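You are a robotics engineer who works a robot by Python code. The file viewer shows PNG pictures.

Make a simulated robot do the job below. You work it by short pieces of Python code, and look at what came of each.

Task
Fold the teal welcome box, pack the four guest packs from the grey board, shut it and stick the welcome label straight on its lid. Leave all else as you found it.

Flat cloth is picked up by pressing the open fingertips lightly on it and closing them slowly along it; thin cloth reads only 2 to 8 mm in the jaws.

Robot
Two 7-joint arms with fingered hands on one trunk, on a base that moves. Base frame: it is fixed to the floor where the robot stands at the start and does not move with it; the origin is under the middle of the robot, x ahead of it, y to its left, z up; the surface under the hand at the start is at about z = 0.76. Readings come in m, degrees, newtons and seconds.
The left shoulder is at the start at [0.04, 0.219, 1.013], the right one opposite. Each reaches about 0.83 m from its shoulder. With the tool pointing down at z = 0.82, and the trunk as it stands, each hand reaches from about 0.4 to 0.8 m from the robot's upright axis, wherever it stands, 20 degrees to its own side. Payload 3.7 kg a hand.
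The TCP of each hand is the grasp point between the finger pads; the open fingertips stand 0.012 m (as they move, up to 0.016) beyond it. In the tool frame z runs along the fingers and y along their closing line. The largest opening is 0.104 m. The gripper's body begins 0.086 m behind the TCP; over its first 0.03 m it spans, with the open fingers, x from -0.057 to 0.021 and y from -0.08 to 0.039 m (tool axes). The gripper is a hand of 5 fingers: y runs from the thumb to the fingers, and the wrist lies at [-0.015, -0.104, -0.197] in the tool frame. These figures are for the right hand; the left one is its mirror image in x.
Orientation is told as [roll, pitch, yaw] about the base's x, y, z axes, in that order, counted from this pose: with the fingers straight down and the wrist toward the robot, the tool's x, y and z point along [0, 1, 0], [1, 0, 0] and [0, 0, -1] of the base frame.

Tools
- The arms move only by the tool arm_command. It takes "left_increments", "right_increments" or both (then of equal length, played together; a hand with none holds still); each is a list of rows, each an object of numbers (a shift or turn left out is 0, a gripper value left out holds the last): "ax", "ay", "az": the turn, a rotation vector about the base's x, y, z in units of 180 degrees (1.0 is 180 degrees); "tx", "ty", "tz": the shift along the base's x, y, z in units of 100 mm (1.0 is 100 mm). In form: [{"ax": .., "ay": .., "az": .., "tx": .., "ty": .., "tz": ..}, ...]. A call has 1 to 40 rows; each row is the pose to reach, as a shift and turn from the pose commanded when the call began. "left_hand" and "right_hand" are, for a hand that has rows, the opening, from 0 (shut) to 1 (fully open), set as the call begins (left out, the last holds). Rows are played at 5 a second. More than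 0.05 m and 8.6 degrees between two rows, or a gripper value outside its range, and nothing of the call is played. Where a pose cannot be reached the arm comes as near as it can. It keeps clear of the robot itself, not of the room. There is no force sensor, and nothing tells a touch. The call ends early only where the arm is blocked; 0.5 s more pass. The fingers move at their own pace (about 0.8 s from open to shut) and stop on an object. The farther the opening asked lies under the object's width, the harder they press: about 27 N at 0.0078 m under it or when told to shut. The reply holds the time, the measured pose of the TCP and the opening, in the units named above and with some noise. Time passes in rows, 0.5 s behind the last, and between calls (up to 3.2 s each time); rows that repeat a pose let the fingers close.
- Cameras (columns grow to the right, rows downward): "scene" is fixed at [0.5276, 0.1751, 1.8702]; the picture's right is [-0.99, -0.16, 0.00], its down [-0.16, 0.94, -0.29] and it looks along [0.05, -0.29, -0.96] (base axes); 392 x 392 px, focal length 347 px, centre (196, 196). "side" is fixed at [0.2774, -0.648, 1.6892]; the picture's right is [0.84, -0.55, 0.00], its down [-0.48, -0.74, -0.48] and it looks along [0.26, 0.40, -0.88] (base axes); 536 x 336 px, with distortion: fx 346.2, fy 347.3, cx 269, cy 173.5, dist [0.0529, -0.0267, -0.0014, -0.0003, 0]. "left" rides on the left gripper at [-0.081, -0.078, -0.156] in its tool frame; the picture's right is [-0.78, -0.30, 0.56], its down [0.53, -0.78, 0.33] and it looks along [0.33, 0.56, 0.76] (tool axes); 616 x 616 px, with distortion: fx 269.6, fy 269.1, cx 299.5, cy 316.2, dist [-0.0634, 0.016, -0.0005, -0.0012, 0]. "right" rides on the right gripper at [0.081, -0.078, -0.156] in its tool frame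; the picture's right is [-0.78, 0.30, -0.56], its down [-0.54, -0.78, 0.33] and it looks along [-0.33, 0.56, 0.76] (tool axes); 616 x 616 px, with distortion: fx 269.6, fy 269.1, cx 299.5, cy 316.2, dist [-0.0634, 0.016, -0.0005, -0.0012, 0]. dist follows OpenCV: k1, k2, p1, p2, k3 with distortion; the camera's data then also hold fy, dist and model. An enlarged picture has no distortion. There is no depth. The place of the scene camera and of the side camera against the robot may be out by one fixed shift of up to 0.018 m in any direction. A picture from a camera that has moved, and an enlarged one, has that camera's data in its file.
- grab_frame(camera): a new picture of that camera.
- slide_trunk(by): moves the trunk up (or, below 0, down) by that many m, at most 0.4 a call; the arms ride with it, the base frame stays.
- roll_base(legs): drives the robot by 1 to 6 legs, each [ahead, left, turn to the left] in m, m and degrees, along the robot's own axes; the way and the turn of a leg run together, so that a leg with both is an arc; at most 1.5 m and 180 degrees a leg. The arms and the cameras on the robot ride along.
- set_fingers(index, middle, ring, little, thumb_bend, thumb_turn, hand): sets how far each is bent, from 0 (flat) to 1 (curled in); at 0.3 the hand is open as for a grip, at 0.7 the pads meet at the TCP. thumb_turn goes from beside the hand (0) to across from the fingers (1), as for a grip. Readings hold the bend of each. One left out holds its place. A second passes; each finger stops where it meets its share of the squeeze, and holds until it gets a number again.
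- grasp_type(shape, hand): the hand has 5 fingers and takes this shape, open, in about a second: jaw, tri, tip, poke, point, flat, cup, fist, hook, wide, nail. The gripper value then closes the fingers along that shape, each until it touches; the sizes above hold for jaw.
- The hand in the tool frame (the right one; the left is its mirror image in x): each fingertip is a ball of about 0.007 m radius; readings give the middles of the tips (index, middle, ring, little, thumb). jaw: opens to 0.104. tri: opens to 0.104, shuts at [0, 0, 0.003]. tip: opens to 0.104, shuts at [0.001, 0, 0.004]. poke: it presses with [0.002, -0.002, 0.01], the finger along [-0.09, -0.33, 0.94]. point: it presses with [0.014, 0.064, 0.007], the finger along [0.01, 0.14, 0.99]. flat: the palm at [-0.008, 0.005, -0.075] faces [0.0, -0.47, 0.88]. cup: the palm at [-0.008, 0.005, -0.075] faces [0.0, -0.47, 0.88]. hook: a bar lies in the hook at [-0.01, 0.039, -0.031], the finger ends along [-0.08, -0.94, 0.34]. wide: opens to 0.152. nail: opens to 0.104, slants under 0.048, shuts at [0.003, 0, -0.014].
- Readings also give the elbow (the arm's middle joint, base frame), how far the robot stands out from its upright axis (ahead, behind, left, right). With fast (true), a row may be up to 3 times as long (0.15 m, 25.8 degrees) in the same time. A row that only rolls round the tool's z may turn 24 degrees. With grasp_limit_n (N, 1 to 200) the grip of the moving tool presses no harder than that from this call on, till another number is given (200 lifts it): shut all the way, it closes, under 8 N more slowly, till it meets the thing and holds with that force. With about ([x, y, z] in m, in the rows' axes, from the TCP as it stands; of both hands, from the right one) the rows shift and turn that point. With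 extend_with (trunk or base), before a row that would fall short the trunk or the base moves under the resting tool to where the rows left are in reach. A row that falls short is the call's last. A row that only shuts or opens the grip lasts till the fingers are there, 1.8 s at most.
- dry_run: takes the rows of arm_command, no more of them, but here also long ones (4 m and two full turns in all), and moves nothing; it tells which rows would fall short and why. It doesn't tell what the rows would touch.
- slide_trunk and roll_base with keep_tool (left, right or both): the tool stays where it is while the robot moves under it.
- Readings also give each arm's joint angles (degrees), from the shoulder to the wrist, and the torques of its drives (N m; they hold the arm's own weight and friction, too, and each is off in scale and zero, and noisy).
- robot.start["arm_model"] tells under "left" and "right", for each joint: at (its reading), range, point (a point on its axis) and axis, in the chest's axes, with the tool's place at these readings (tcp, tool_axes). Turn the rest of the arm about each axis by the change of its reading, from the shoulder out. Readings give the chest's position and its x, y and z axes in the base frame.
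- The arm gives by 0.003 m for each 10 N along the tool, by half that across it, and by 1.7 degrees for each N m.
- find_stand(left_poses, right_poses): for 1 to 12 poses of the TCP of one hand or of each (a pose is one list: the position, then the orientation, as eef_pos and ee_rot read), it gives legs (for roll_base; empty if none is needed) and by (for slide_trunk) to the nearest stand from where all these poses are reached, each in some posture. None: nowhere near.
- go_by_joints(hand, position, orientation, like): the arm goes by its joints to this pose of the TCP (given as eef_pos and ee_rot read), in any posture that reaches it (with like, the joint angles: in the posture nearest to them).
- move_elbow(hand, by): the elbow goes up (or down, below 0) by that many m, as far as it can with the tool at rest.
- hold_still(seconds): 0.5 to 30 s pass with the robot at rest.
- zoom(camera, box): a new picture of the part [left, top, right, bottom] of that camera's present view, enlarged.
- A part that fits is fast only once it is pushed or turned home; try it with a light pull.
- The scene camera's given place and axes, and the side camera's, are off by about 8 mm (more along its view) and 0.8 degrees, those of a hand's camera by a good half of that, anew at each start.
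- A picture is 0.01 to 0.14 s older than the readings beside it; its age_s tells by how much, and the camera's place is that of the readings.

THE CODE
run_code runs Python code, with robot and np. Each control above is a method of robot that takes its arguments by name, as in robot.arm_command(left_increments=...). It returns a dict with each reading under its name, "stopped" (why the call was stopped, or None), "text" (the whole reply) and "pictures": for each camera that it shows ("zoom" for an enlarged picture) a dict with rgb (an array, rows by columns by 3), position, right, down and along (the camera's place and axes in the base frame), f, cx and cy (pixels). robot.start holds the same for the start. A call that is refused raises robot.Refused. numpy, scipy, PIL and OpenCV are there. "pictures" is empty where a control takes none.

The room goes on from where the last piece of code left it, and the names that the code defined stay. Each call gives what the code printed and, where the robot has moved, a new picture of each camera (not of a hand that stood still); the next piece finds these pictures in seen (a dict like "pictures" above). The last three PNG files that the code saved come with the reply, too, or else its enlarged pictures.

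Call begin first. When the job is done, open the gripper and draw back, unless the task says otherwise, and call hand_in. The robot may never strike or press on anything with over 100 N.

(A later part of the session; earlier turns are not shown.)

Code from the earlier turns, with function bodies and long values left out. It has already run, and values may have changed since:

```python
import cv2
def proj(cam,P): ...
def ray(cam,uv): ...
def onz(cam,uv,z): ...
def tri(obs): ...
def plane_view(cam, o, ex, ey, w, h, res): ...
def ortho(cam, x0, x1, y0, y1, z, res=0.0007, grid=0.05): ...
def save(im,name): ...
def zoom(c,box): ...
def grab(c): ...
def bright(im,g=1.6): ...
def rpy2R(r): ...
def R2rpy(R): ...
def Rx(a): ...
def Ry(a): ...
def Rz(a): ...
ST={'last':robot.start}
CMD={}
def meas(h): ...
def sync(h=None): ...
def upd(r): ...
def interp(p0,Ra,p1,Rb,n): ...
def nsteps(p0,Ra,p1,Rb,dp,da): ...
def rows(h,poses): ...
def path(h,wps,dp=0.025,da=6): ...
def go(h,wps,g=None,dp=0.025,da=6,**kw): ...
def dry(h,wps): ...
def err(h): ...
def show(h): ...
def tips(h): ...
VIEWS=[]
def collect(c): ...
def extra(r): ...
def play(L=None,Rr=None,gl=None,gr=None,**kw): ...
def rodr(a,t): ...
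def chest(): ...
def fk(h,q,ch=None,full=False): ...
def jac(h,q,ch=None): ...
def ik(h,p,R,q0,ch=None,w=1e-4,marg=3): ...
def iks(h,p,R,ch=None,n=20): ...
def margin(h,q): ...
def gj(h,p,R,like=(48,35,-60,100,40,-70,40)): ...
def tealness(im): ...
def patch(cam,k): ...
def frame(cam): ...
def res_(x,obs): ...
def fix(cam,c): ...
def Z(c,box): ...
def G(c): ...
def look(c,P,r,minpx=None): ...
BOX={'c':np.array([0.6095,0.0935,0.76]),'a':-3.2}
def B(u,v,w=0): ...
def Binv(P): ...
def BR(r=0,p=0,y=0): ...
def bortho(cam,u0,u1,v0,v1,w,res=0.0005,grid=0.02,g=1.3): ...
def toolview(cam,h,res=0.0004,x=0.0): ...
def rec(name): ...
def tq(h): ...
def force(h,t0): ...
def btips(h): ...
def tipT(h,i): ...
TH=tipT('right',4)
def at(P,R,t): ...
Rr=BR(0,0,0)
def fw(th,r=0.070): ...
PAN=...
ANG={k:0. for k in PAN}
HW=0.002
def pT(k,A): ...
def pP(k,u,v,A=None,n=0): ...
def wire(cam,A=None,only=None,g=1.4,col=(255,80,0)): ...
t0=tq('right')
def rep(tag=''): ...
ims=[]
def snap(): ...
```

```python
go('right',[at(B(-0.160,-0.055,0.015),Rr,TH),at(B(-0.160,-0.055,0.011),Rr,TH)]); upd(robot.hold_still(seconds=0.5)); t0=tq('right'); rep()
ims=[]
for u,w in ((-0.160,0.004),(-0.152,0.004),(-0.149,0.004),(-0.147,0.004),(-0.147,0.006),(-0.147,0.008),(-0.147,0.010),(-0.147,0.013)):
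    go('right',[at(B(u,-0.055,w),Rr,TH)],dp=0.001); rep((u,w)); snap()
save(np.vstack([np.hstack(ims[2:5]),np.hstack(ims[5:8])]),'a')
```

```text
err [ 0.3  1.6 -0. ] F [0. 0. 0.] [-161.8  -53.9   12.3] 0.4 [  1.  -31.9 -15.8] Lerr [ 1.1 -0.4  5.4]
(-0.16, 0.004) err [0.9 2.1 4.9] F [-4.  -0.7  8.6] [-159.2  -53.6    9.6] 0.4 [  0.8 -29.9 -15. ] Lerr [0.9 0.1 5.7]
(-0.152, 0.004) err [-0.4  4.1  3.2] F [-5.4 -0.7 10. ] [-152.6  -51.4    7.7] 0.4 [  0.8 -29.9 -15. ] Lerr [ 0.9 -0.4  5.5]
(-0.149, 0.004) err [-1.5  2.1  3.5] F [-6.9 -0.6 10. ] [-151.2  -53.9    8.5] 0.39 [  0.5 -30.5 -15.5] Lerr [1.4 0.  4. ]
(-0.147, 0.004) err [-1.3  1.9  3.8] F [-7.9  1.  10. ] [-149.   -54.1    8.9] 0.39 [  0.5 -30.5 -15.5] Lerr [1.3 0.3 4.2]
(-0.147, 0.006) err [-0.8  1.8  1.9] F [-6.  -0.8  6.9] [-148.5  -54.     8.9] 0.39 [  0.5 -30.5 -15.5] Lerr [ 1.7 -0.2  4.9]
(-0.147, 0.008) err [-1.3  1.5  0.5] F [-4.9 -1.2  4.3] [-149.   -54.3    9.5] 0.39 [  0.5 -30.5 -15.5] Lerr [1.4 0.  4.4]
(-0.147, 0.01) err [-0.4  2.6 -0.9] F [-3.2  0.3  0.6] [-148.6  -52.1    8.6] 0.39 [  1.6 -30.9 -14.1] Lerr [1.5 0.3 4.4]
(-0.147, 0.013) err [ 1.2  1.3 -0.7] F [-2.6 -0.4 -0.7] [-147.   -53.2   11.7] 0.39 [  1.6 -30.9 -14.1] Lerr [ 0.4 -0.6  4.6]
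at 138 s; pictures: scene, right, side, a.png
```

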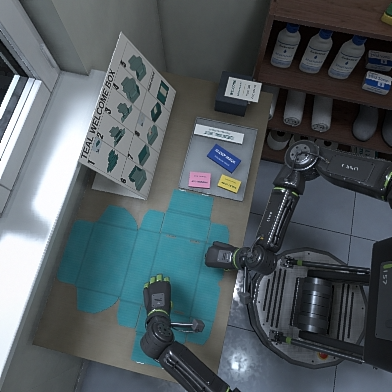

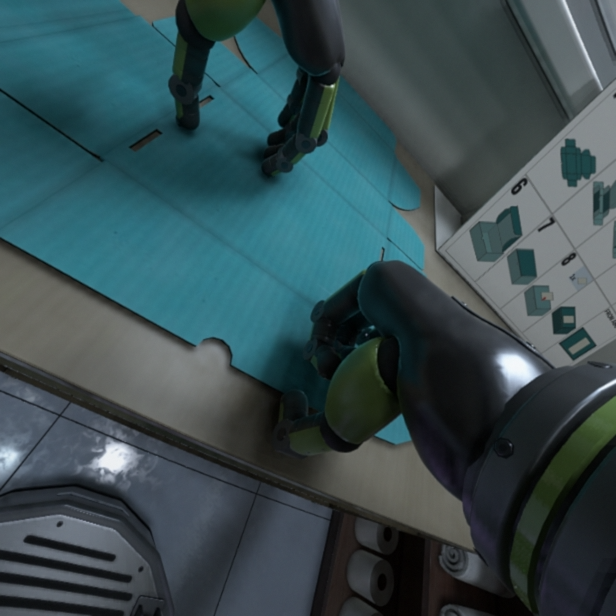

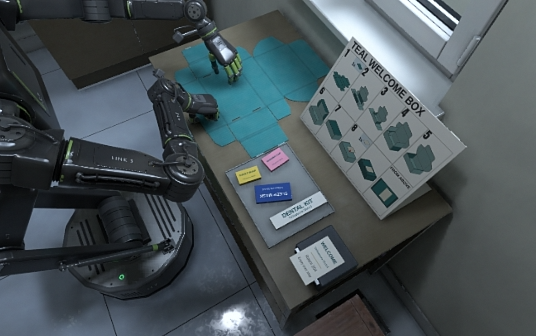

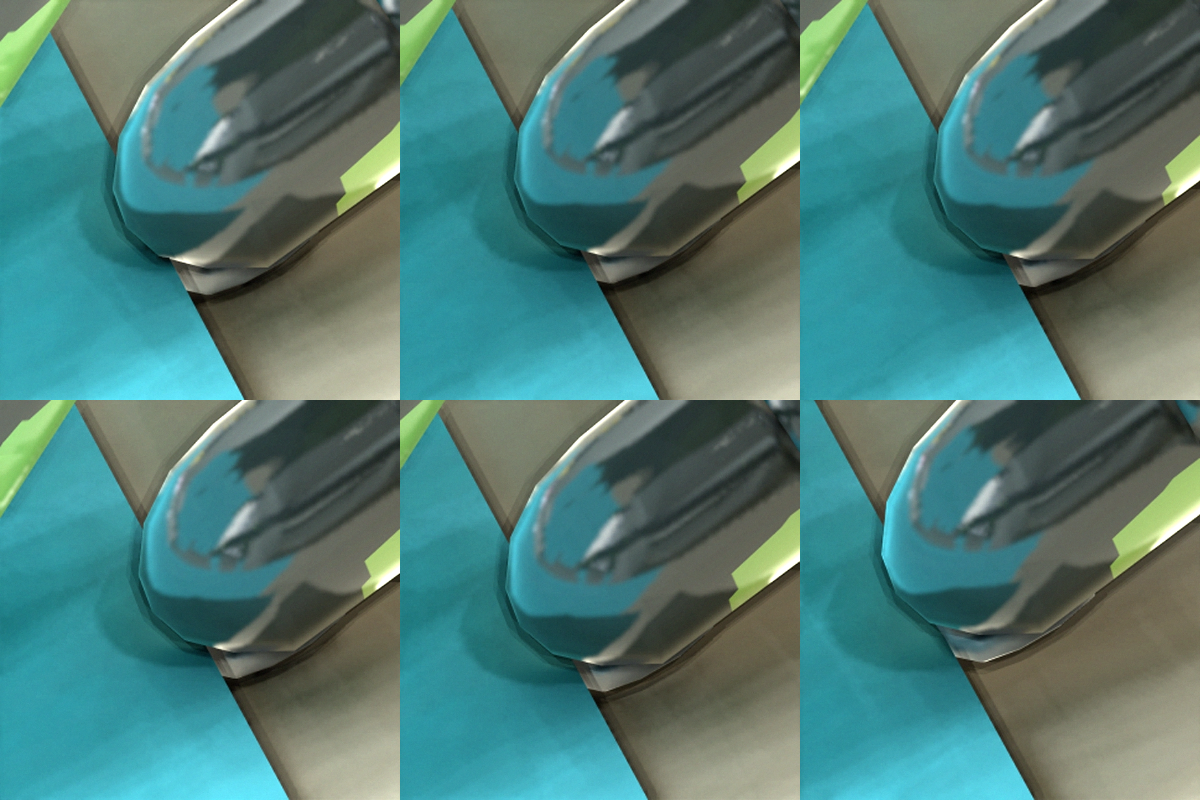

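```python
ims=[]
def snap2(P,r=0.02,g=2.2): ims.append(cv2.resize(bright(look('left',P,r,20)['rgb'],g),(400,400)))
for a in (6,8,11,15,20,26):
    go('right',[fw(a,0.067)],dp=0.0015); rep(a); snap2(tips('right')[4]+[0.005,0,-0.005])
save(np.vstack([np.hstack(ims[0:3]),np.hstack(ims[3:6])]),'a')
```

```text
6 err [-0.9  0.4  0.2] F [-1.4  0.4 -2.8] [-148.2  -54.3   14.1] 0.39 [  1.6 -30.9 -14.1] Lerr [ 0.7 -0.4  4.6]
8 err [1.3 1.8 0.4] F [ 0.9  1.6 -1.9] [-146.3  -53.4   17.9] 0.4 [  1.  -31.4 -15.4] Lerr [ 0.4 -0.7  4.6]
11 err [ 0.   0.8 -0.4] F [-1.   0.7  0.6] [-146.9  -54.4   20.6] 0.4 [  1.  -31.4 -15.4] Lerr [-0.1 -0.9  4.6]
15 err [0.6 0.1 0.7] F [-0.1  1.4 -1. ] [-145.3  -55.1   26.2] 0.4 [  1.  -31.4 -15.4] Lerr [ 0.2 -0.9  4.7]
20 err [ 0.7 -0.   0.6] F [-0.6 -0.   0.3] [-143.4  -55.2   31.7] 0.4 [  1.  -31.4 -15.4] Lerr [ 0.3 -0.3  4.5]
26 err [0.1 1.6 1.3] F [-1.7 -0.5  0.2] [-141.4  -53.6   38.9] 0.4 [  1.  -31.4 -15.4] Lerr [0.5 0.1 4.5]
at 144 s; pictures: scene, right, side, a.png
```

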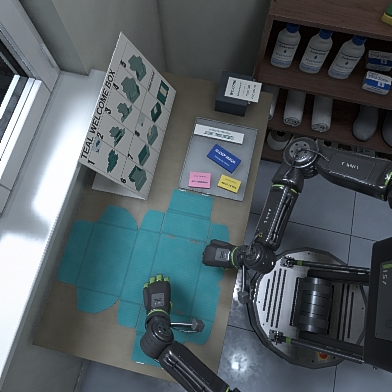

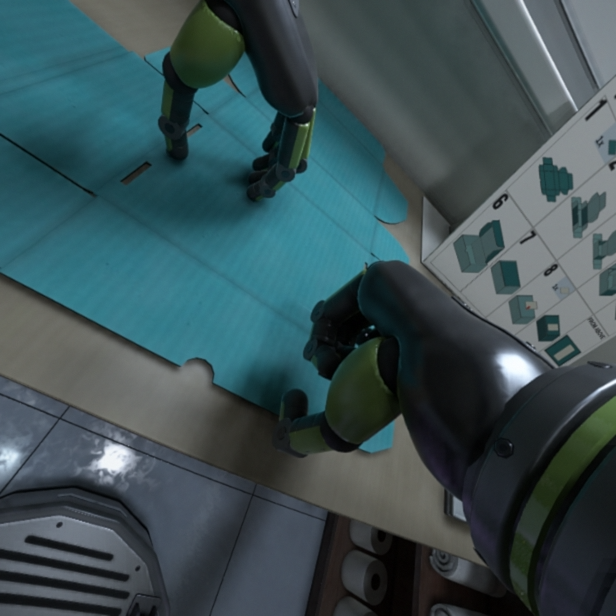

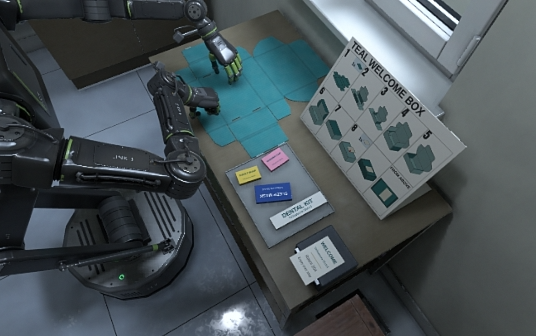

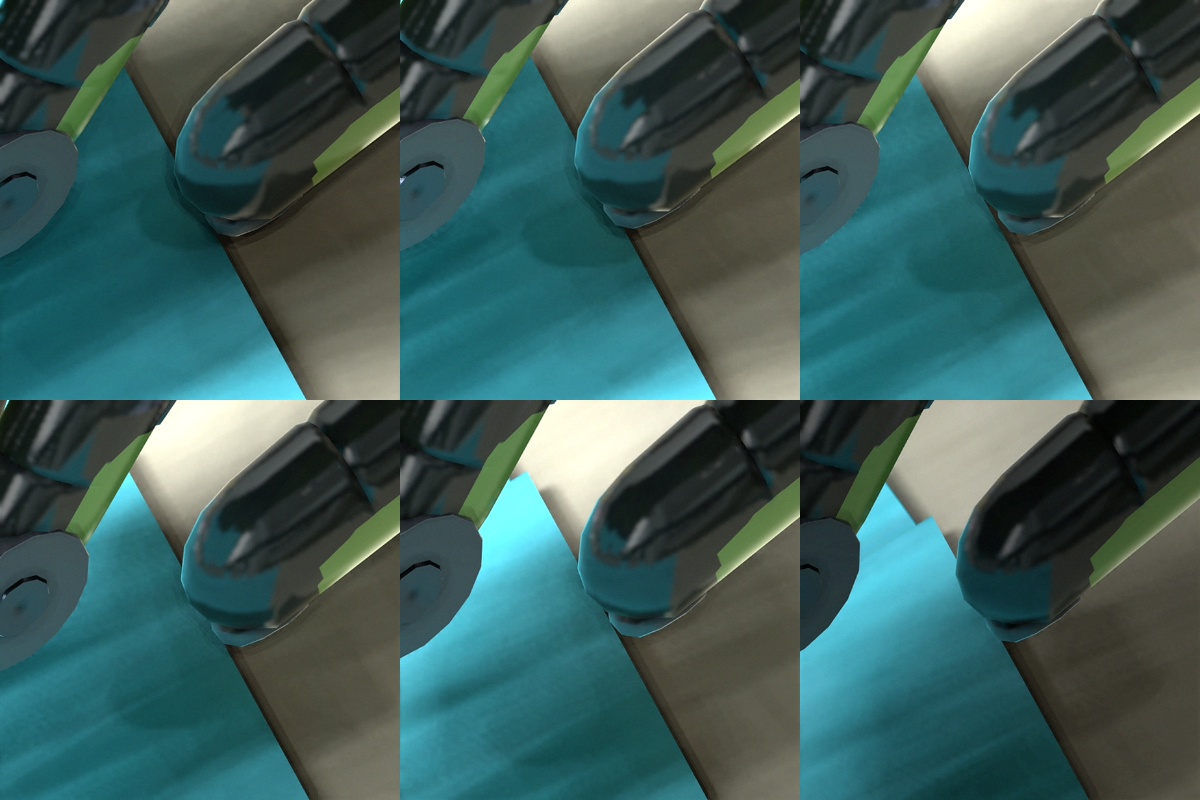

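```python
go('right',[at(B(-0.17,-0.09,0.10),Rr,TH)])
a=look('left',B(-0.08,0,0.0),0.14); b=look('right',B(-0.10,0.05,0.0),0.12)
save(wire(a),'a');save(wire(b),'b'); save(wire(look('scene',B(0.08,0,0),0.3)),'c')
```

```text
at 146 s; pictures: scene, right, side, a.png, b.png, c.png
```

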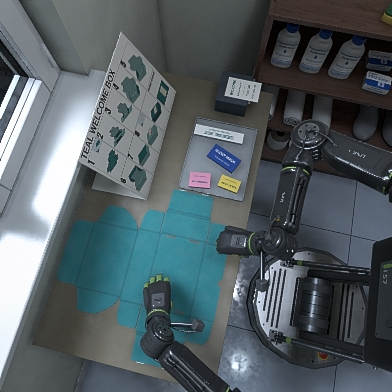

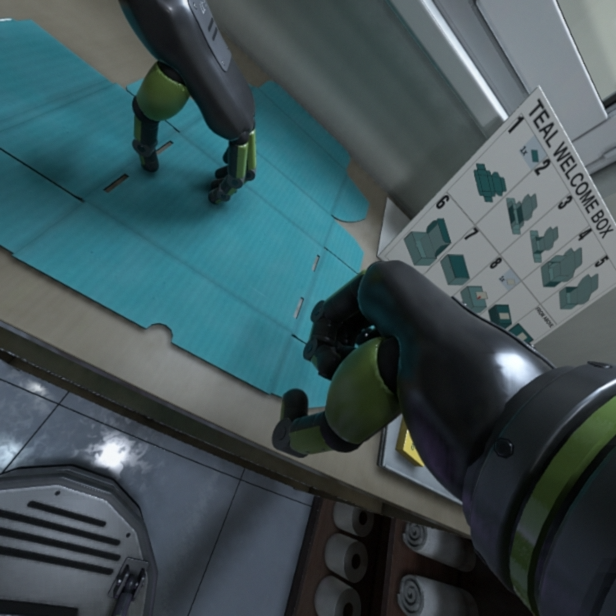

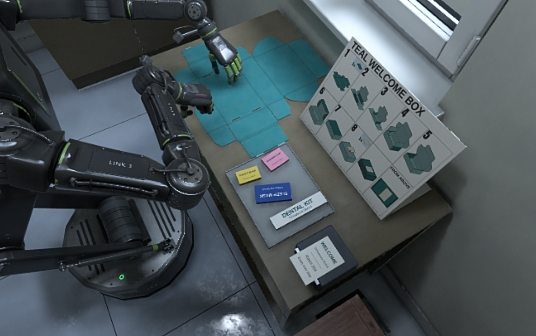

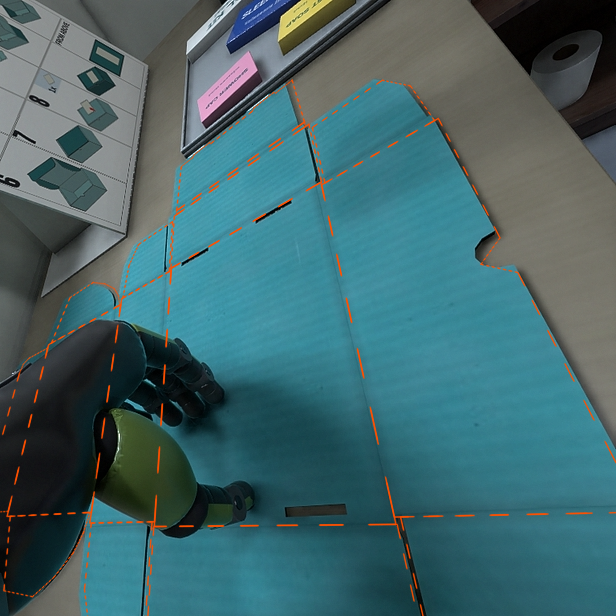

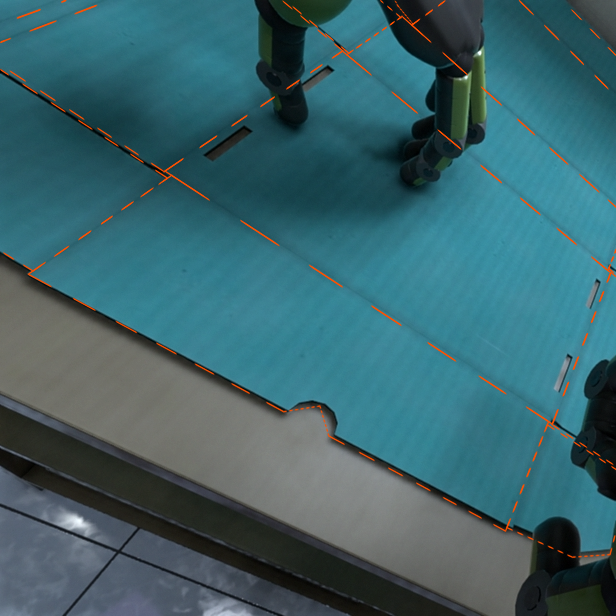

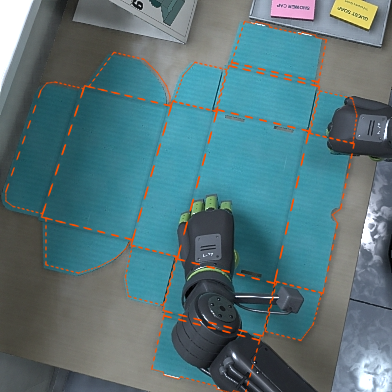

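```python
sd=G('side'); print('cabinet foot',onz(sd,(75,87),0),onz(sd,(150,66),0))
v=fix(VIEWS[7]['full'],'left'); v8=fix(VIEWS[8]['full'],'left')
print('corners',Binv(onz(v,(372,444),0.76)),Binv(onz(v,(353,167),0.76)),Binv(onz(v,(612,451),0.76)),Binv(onz(v8,(413,451),0.76)),Binv(onz(v8,(286,252),0.76)))
print('sill',tri([(v,(214,143)),(v8,(170,255))]),tri([(v,(225,152)),(v8,(171,271))]))
print('cabinet top corner',tri([(v,(135,258)),(fix(VIEWS[13]['full'],'right'),(397,72))]))
save(bright(np.hstack([v['rgb'],v8['rgb']]),1.8),'a')
```

```text
cabinet foot [0.0855 1.2739 0.    ] [0.5534 1.1939 0.    ]
corners [-0.1874  0.2965  0.    ] [0.3614 0.2964 0.    ] [-0.1851  0.0538  0.    ] [-0.1868  0.2951  0.    ] [0.361 0.296 0.   ]
sill (array([0.8844, 0.5065, 1.0202]), [0.0158, 0.0158]) (array([1.151 , 0.6652, 0.8841]), [0.0085, 0.0085])
cabinet top corner (array([0.9558, 1.0365, 0.8836]), [0.0022, 0.0022])
at 146 s; pictures: a.png
```

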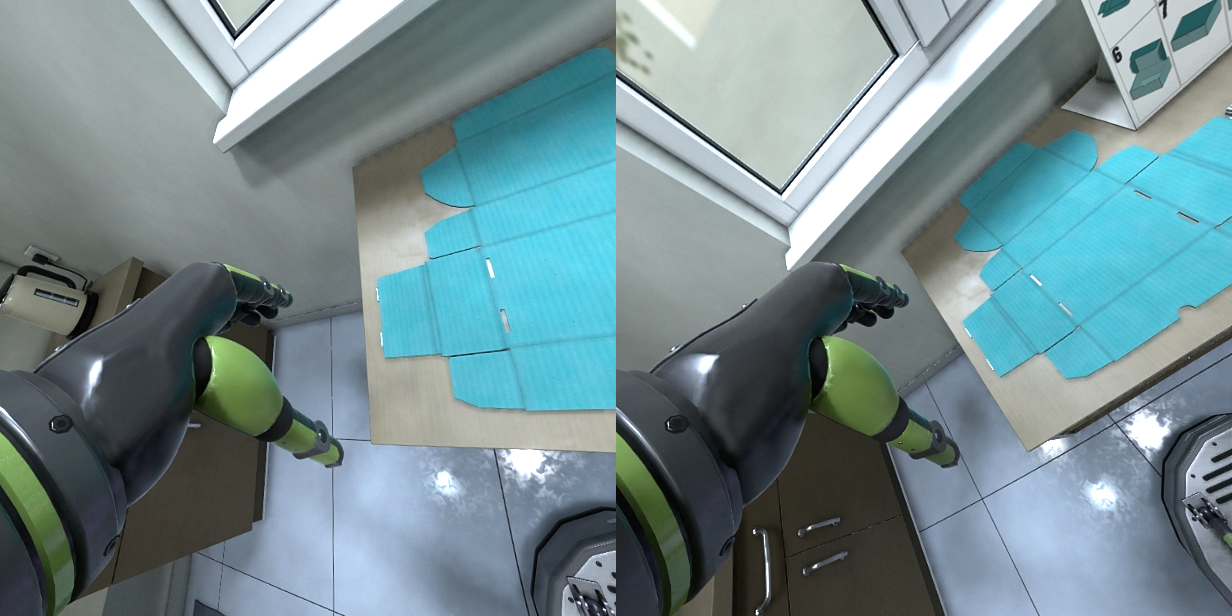

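```python
TAB={'c':BOX['c'].copy(),'a':BOX['a']}
def T(u,v,w=0): return TAB['c']+Rz(TAB['a'])@np.array([u,v,w],float)
def Tinv(P): return (np.array(P)-TAB['c'])@Rz(TAB['a'])
def TR(r=0,p=0,y=0): return Rz(TAB['a'])@rpy2R([r,p,y])
go('left',[(B(0.01,0.07,0.12),None)])
go('right',[(T(-0.08,-0.15,0.14),TR(0,0,30))])
upd(robot.grasp_type(shape='jaw',hand='right')); go('right',[(None,None)]*2,g=0.5)
r=upd(robot.roll_base(legs=[[-0.03,0.13,0]])); print(extra(r),r['robot x, y, heading']); sync()
def both(wl,wr,gl=None,gr=None,dp=0.025,da=6,**kw):
    pl,Rl=CMD['left']; pr,Rr_=CMD['right']; L=[];Rr2=[]
    for (a,A),(b,Bm) in zip(wl,wr):
        a=pl if a is None else np.array(a,float); A=Rl if A is None else A; b=pr if b is None else np.array(b,float); Bm=Rr_ if Bm is None else Bm
        n=max(nsteps(pl,Rl,a,A,dp,da),nsteps(pr,Rr_,b,Bm,dp,da)); L+=interp(pl,Rl,a,A,n); Rr2+=interp(pr,Rr_,b,Bm,n); pl,Rl,pr,Rr_=a,A,b,Bm
    return play(L,Rr2,gl,gr,**kw)
print(dry('right',[(T(0.0,-0.09,0.03),TR(0,0,60)),(T(-0.075,0.105,0.01),None)])[:200])
print(dry('left',[(T(0.0,0.05,0.03),TR(0,0,-60)),(T(-0.075,0.245,0.01),None)])[:200])
```

```text
[] [0.0054, 0.2248, -3.1]
every row is in reach
right fingertips at the last pose, as now bent (base frame): [[0.553, 0.232, 0.765], [0.567, 0.223, 0.765], [0.581, 0.215, 0.768], [0.594, 0.208, 0.781], [0.521, 0.173, 0.766]]
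every row is in reach
left fingertips at the last pose, as now bent (base frame): [[0.557, 0.311, 0.766], [0.571, 0.318, 0.766], [0.587, 0.325, 0.77], [0.602, 0.331, 0.782], [0.532, 0.374, 0.767]]
at 154 s; pictures: scene, right, left, side
```

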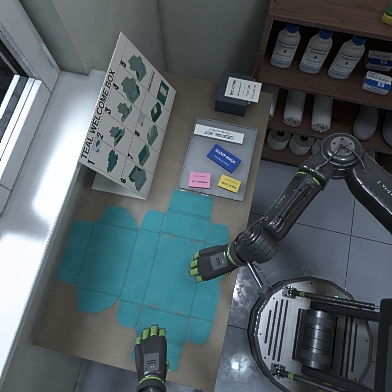

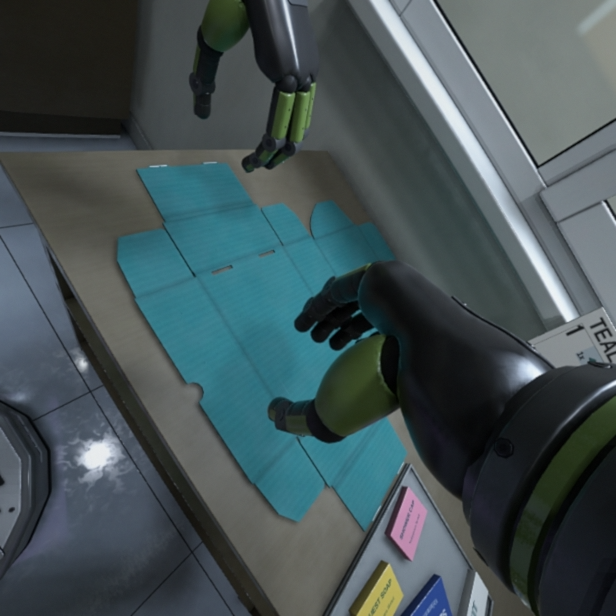

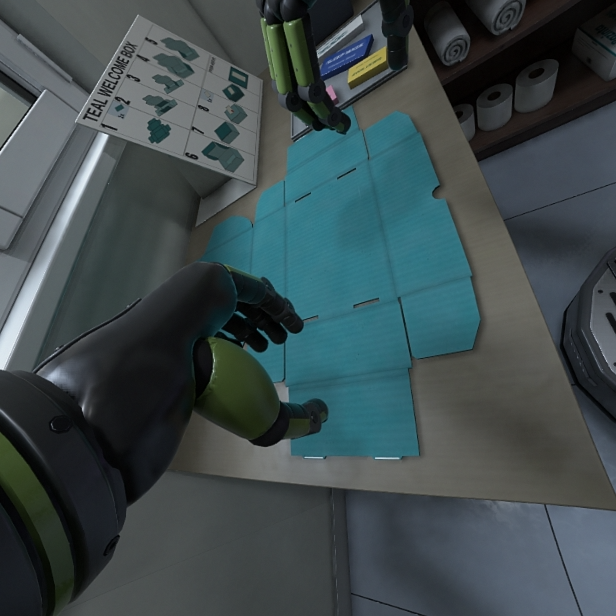

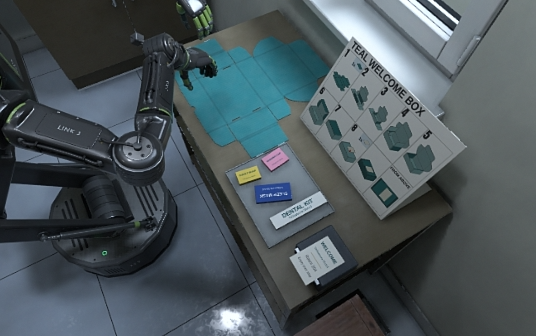

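```python
RL=TR(0,0,-60);RR=TR(0,0,60)
both([(T(0,0.05,0.1),RL),(T(0,0.05,0.025),RL)],[(T(0,-0.095,0.1),RR),(T(0,-0.095,0.025),RR)]); upd(robot.hold_still(seconds=0.5))
show('left');show('right'); tl=tq('left');t0=tq('right')
both([(T(0,0.05,0.011),RL)],[(T(0,-0.095,0.011),RR)],dp=0.004)
print(err('left')[0],force('left',tl),err('right')[0],force('right',t0))
both([(T(-0.02,0.09,0.011),RL)],[(T(-0.02,-0.055,0.011),RR)],dp=0.005)
print(err('left')[0],force('left',tl),err('right')[0],force('right',t0))
BOX['c']=T(-0.019,0.04,0);BOX['a']=-2.3
save(wire(look('scene',B(0.08,0,0),0.3)),'c');save(wire(G('left')),'a')
```

```text
left pos [0.6123, 0.144, 0.7866] rot [-0.1, -0.1, -63.1] err mm [1.  0.2 1.6] deg [-0.1  0.   0.1] open 0.0517 bend [0.5, 0.5, 0.5, 0.5, 0.5, 1.0] q [61.2, 2.6, -63.2, 46.1, 69.3, -52.5, -28.5]
right pos [0.6024, -0.0028, 0.7835] rot [0.2, -0.1, 56.6] err mm [-0.8 -1.8 -1.5] deg [ 0.2  0.1 -0.2] open 0.0513 bend [0.5, 0.5, 0.5, 0.5, 0.5, 1.0] q [63.7, 34.0, -73.5, 56.8, 99.4, -52.0, -50.4]
[0.7906 0.2226 4.2   ] [1.2206 0.306  4.1742] [ 1.5847 -0.6035  4.8   ] [-3.1941 -0.9355  9.1631]
[-0.6734 -2.7315  3.6   ] [ 2.8012 -4.7594  2.7896] [ 1.9207 -1.3575  3.5   ] [ 0.6125 -3.8332  8.5181]
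at 161 s; pictures: scene, right, left, side, c.png, a.png
```

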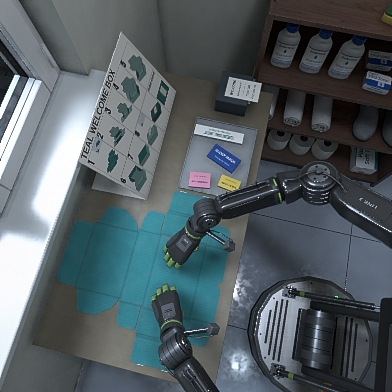

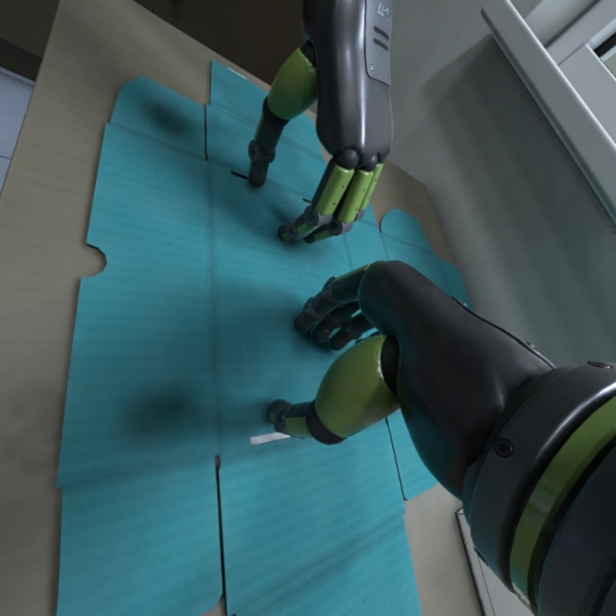

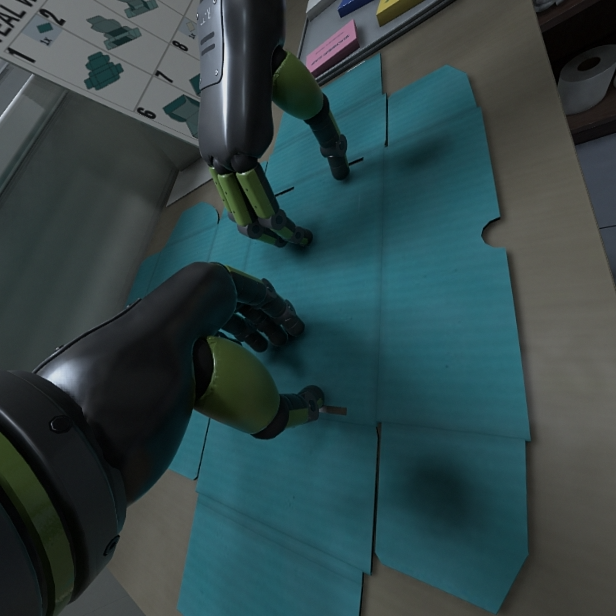

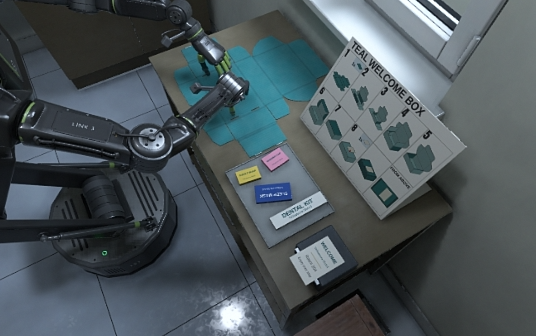

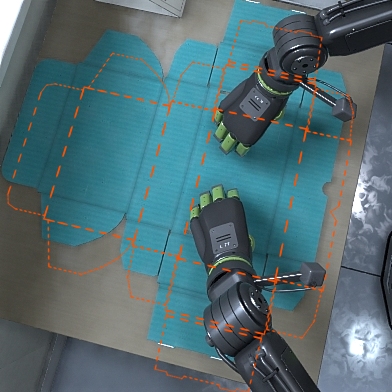

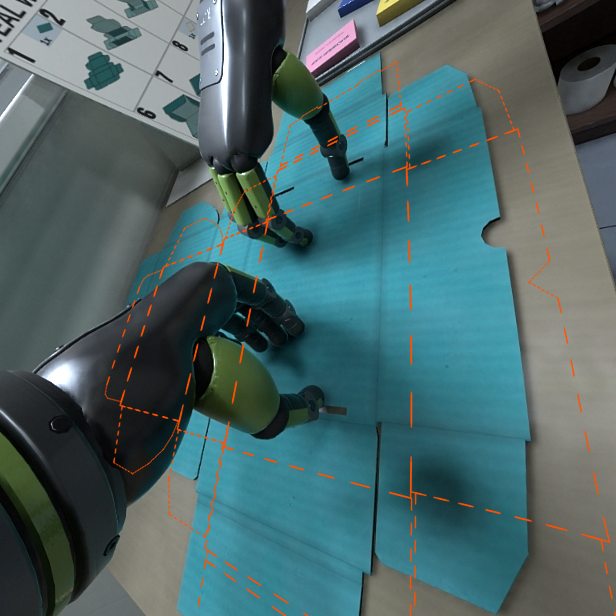

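```python
both([(T(-0.02,0.09,0.04),RL)],[(T(-0.02,-0.055,0.04),RR)])
both([(T(0,0.04,0.04),RL)],[(T(0,-0.125,0.04),RR)])
both([(T(0,0.04,0.024),RL)]*4,[(T(0,-0.125,0.024),RR)]*4,gl=1,gr=1); upd(robot.hold_still(seconds=0.5))
tl=tq('left');t0=tq('right')
both([(T(0,0.04,0.0095),RL)],[(T(0,-0.125,0.0095),RR)],dp=0.004)
print(err('left')[0],force('left',tl),btips('left')[:,2],err('right')[0],force('right',t0),btips('right')[:,2])
both([(T(-0.02,0.08,0.0095),RL)],[(T(-0.02,-0.085,0.0095),RR)],dp=0.005)
print(err('left')[0],force('left',tl),err('right')[0],force('right',t0))
save(wire(look('scene',B(0.08,0,0),0.3)),'c');save(wire(G('left')),'a')
```

```text
[1.0488 1.507  4.2   ] [-1.3904  2.3161  7.2729] [11.7 11.2 13.9 33.3 11.1] [ 2.0594 -1.2503  3.9   ] [ 0.8315 -0.9283  5.5928] [11.3 10.5 14.3 33.8 10.4]
[-0.2152 -1.947   2.5   ] [ 0.0722 -2.3573  6.4497] [ 2.8953 -2.2043  4.    ] [-0.0294 -3.2703  8.1312]
at 174 s; pictures: scene, right, left, side, c.png, a.png
```

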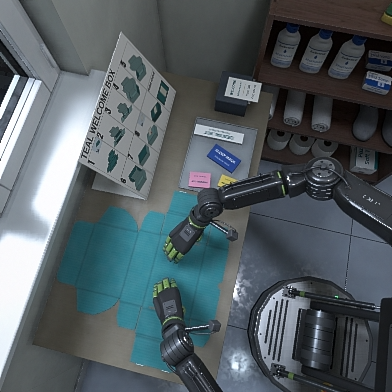

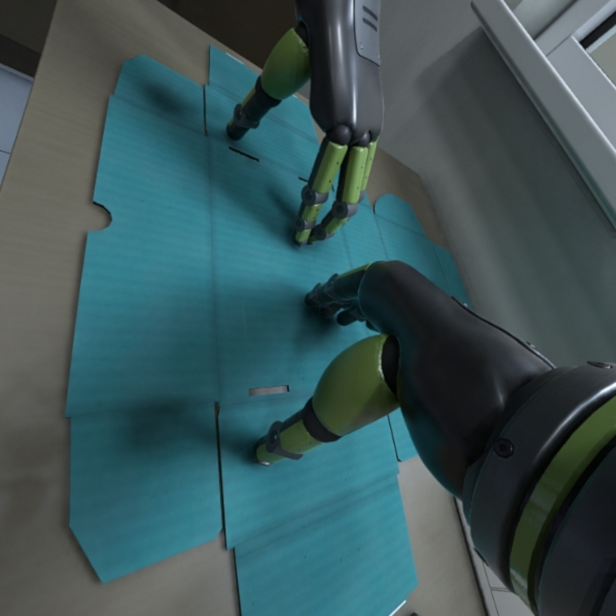

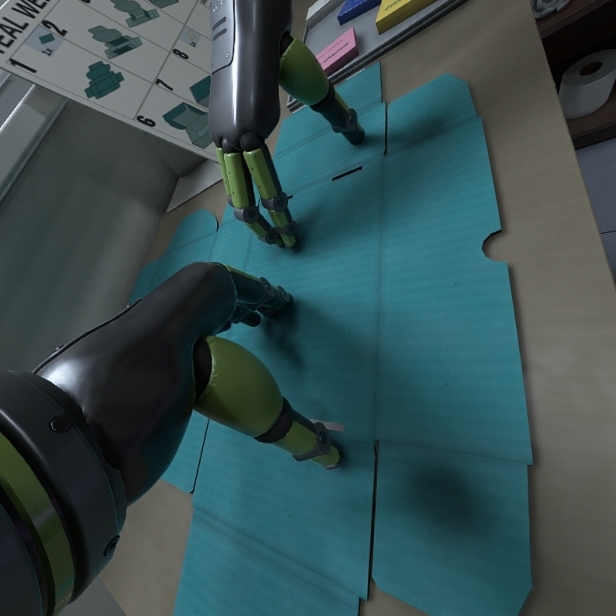

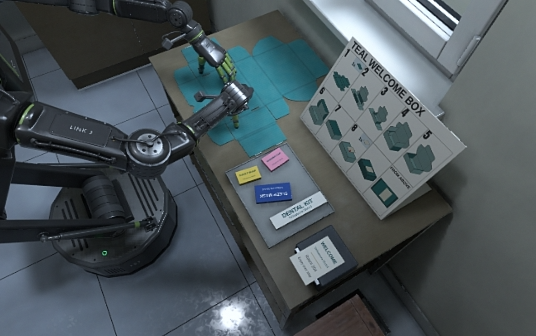

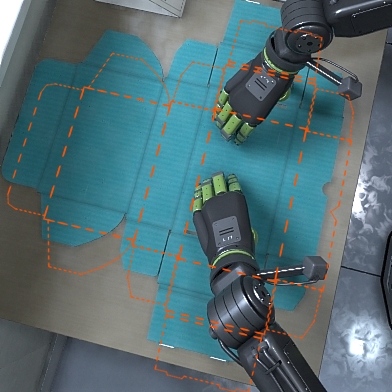

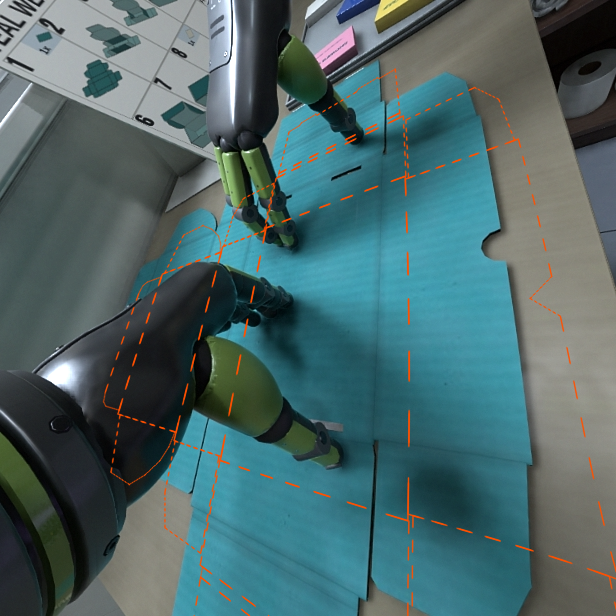

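```python
both([(T(-0.06,0.14,0.08),TR(0,0,-50))],[(T(-0.06,-0.16,0.08),TR(0,0,50))])
for h in('left','right'): upd(robot.grasp_type(shape='flat',hand=h))
upd(robot.hold_still(seconds=1))
for h in('left','right'): print(ST['last'][h+'_fingertips'],ST['last'][h+'_bend'])
ML=tipT('left',1);MR=tipT('right',1)
RL=TR(0,-12,-50);RR=TR(0,-12,50)
print(np.array(ST['last']['left_fingertips'])@RL.T)
both([at(T(0.02,0.05,0.025),RL,ML)],[at(T(0.02,-0.07,0.025),RR,MR)]); upd(robot.hold_still(seconds=0.5))
tl=tq('left');t0=tq('right')
for w in (0.012,0.009,0.006):
    both([at(T(0.02,0.05,w),RL,ML)],[at(T(0.02,-0.07,w),RR,MR)],dp=0.004)
    print(w,err('left')[0],force('left',tl),btips('left')[:,2],err('right')[0],force('right',t0),btips('right')[:,2])
both([at(T(0.0,0.09,w),RL,ML)],[at(T(0.0,-0.03,w),RR,MR)],dp=0.005)
print(err('left')[0],force('left',tl),err('right')[0],force('right',t0))
save(wire(look('scene',B(0.08,0,0),0.3)),'c');save(wire(G('left')),'a')
```

```text
[[-0.0111, 0.0976, -0.025], [0.0113, 0.1066, -0.0192], [0.032, 0.098, -0.0246], [0.0537, 0.0729, -0.0334], [-0.0401, 0.0571, -0.0468]] [0.0, 0.0, 0.0, 0.02, 0.7, 0.0]
[[0.0113, 0.0922, -0.0189], [-0.0113, 0.1065, -0.0195], [-0.033, 0.0967, -0.0242], [-0.0549, 0.0762, -0.0367], [0.0411, 0.0567, -0.0471]] [0.03, 0.0, 0.01, 0.0, 0.32, 0.0]
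[[ 0.0452 -0.0789  0.0447]
 [ 0.0691 -0.0735  0.0409]
 [ 0.08   -0.0535  0.0444]
 [ 0.0816 -0.0194  0.0478]
 [-0.0045 -0.061   0.0576]]
0.012 [0.6393 1.1118 0.0438] [ 1.5331  0.3096 -1.1239] [16.1 12.4 16.  19.3 28.8] [ 0.7935 -1.9002 -0.5835] [-1.0611 -0.5661  1.9675] [10.  11.4 13.8 21.7 28.1]
0.009 [-1.6607  0.3118 -0.3562] [0.8458 0.7498 0.2193] [12.9  9.2 12.7 16.  25.5] [-0.0065 -0.7002  0.1165] [-1.8737 -1.5223  3.853 ] [ 9.4  9.9 12.  19.7 26. ]
0.006 [-0.5607  1.3118  1.3438] [2.1789 0.3819 0.9833] [11.7  9.5 11.6 14.9 24.2] [ 1.4935 -1.1002  0.4165] [-2.0582 -1.6724  4.6294] [11.8  9.1  9.8 17.6 23.2]
[ 1.3753 -0.4423  2.3438] [ 2.9178 -3.3849  3.8875] [ 0.7295 -0.4543  1.3165] [-2.1101 -2.605   7.2536]
at 188 s; pictures: scene, right, left, side, c.png, a.png
```

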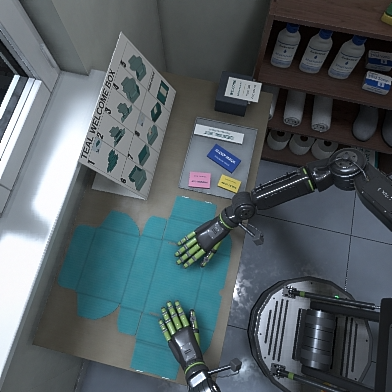

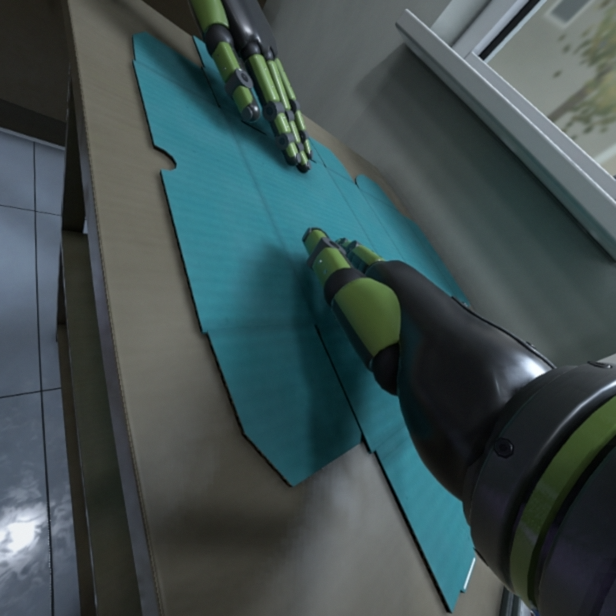

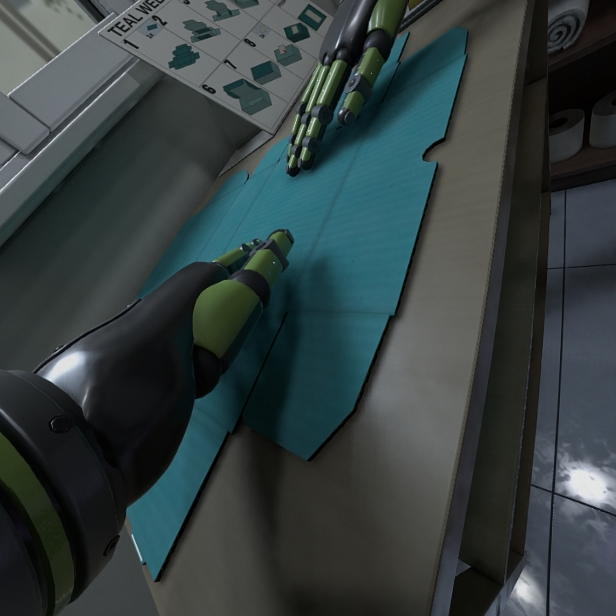

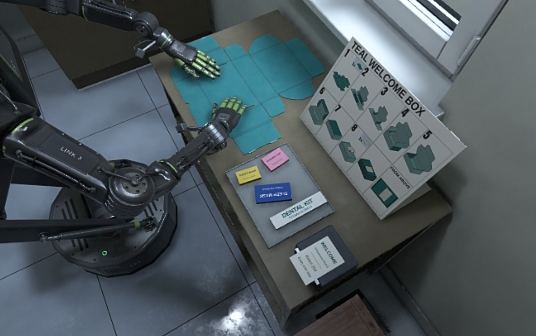

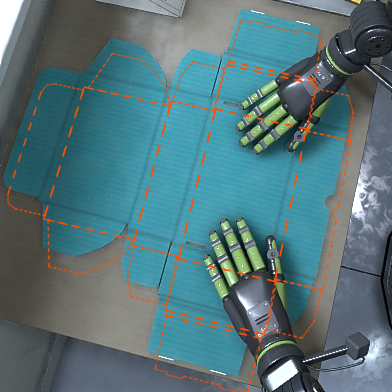

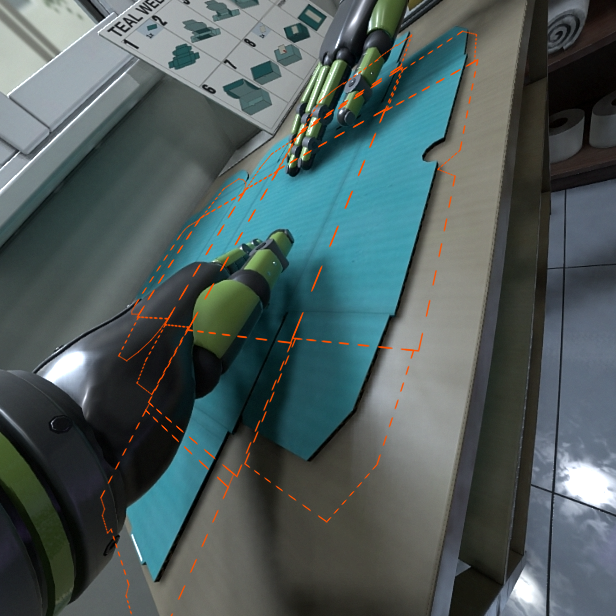

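```python
from scipy.optimize import minimize
def tmask(im):
    a=im.astype(np.float32); r,g,b=a[...,0],a[...,1],a[...,2]; m=(g+b)/2
    return np.clip(((m-r)/(m+8)-0.18)/0.15,0,1)*(np.abs(g-b)<0.3*m+3)
def rmask(cam,A):
    m=np.zeros(cam['rgb'].shape[:2],np.uint8); M=Rz(BOX['a'])
    for k in PAN:
        R,t=pT(k,A); P=np.c_[np.array(PAN[k][3])/1000,np.zeros(len(PAN[k][3]))]@R.T+t
        uv=proj(cam,BOX['c']+P@M.T)
        if np.abs(uv).max()<5000: cv2.fillPoly(m,[((uv-.5)*16).astype(np.int32)],255,cv2.LINE_AA,4)
    return m.astype(np.float32)/255
def fit(cs,names=('x','y','a'),w2=0.5,steps=(8,4,2,1,0.5),pr=True):
    ms=[tmask(c['rgb']) for c in cs]
    def get(n): return BOX['c'][0]*1000 if n=='x' else BOX['c'][1]*1000 if n=='y' else BOX['a']*4 if n=='a' else ANG[n]
    def put(n,v):
        if n=='x': BOX['c'][0]=v/1000
        elif n=='y': BOX['c'][1]=v/1000
        elif n=='a': BOX['a']=v/4
        else: ANG[n]=v
    def cost():
        s=0
        for c,m in zip(cs,ms):
            d=m-rmask(c,ANG); s+=(np.clip(d,0,1).sum()+w2*np.clip(-d,0,1).sum())/m.size
        return s
    best=cost()
    for st in steps:
        imp=True
        while imp:
            imp=False
            for n in names:
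                for sg in(1,-1):
                    while True:
                        v=get(n); put(n,v+sg*st); c=cost()
                        if c<best-1e-7: best=c; imp=True
                        else: put(n,v); break
    if pr: print('box in T',(Tinv(BOX['c'])*1000).round(1),'rot',round(BOX['a']-TAB['a'],2),{n:ANG[n] for n in names if n in ANG})
def fixedviews(r=0.33,P=None):
    P=B(0.08,0,0.03) if P is None else P
    return [look('scene',P,r),look('side',P,r*0.8)]
cs=fixedviews(); fit(cs)
w=0.0
both([at(T(0.0,0.09,w),RL,ML),at(T(-0.03,0.13,w),RL,ML)],[at(T(0.0,-0.03,w),RR,MR),at(T(-0.03,0.01,w),RR,MR)],dp=0.005)
print(err('left')[0],force('left',tl),btips('left'),err('right')[0],force('right',t0))
cs=fixedviews(); fit(cs); save(wire(cs[0]),'a');save(wire(cs[1]),'b')
```

```text
box in T [-6.5 21.7  0. ] rot -0.35 {}
[ 1.1957 -2.2546  4.5438] [ 8.2501 -7.7306  3.1931] [[-49.  100.2   8.3]
 [-24.4 105.6   8.3]
 [-14.3 128.5   9.4]
 [-13.6 160.5  12.8]
 [-98.1 114.7  21.9]] [ 2.9498 -0.3666  4.3165] [ 0.5499 -4.8447 11.1263]
box in T [-17.3  35.6   0. ] rot -1.1 {}
at 191 s; pictures: scene, right, left, side, a.png, b.png
```

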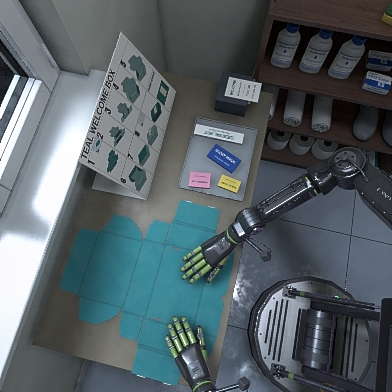

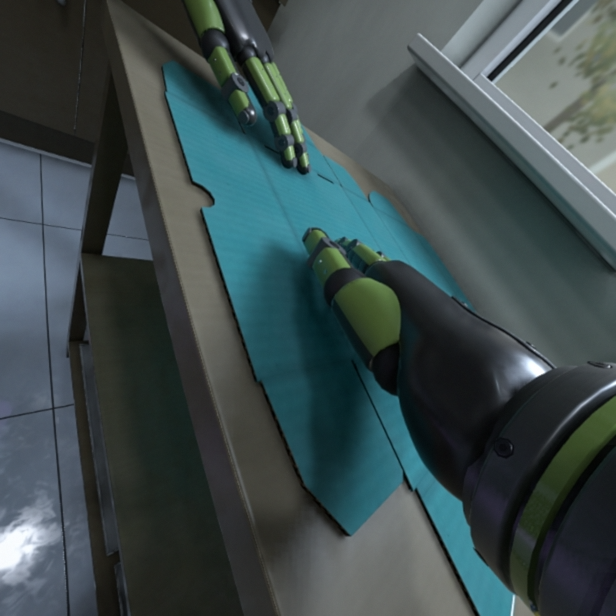

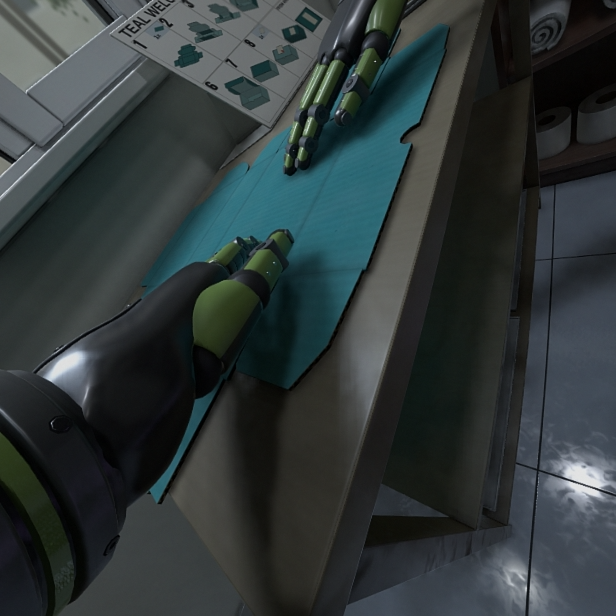

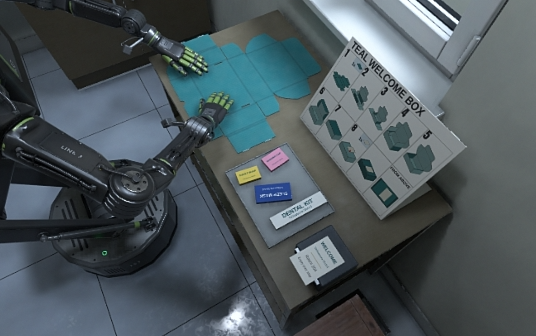

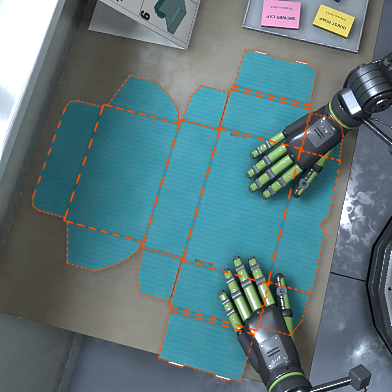

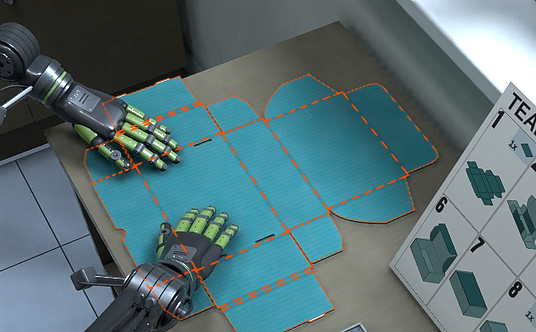

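```python
both([at(T(-0.03,0.13,0.03),RL,ML),at(T(0.06,0.07,0.03),RL,ML),at(T(0.06,0.07,0.002),RL,ML)],[at(T(-0.03,0.01,0.03),RR,MR),at(T(0.06,-0.05,0.03),RR,MR),at(T(0.06,-0.05,0.002),RR,MR)],dp=0.015)
both([at(T(0.0,0.17,0.002),RL,ML)],[at(T(0.0,0.05,0.002),RR,MR)],dp=0.012)
print(err('left')[0],force('left',tl),err('right')[0],force('right',t0))
cs=fixedviews(); fit(cs); save(wire(cs[0]),'a')
```

```text
[ 1.7096 -3.0176  2.7438] [ 8.2961 -7.9208  0.4263] [ 3.2638 -2.6296  4.3165] [-4.7546 -7.6246 10.7667]
box in T [-47.3  81.    0. ] rot -1.6 {}
at 197 s; pictures: scene, right, left, side, a.png
```

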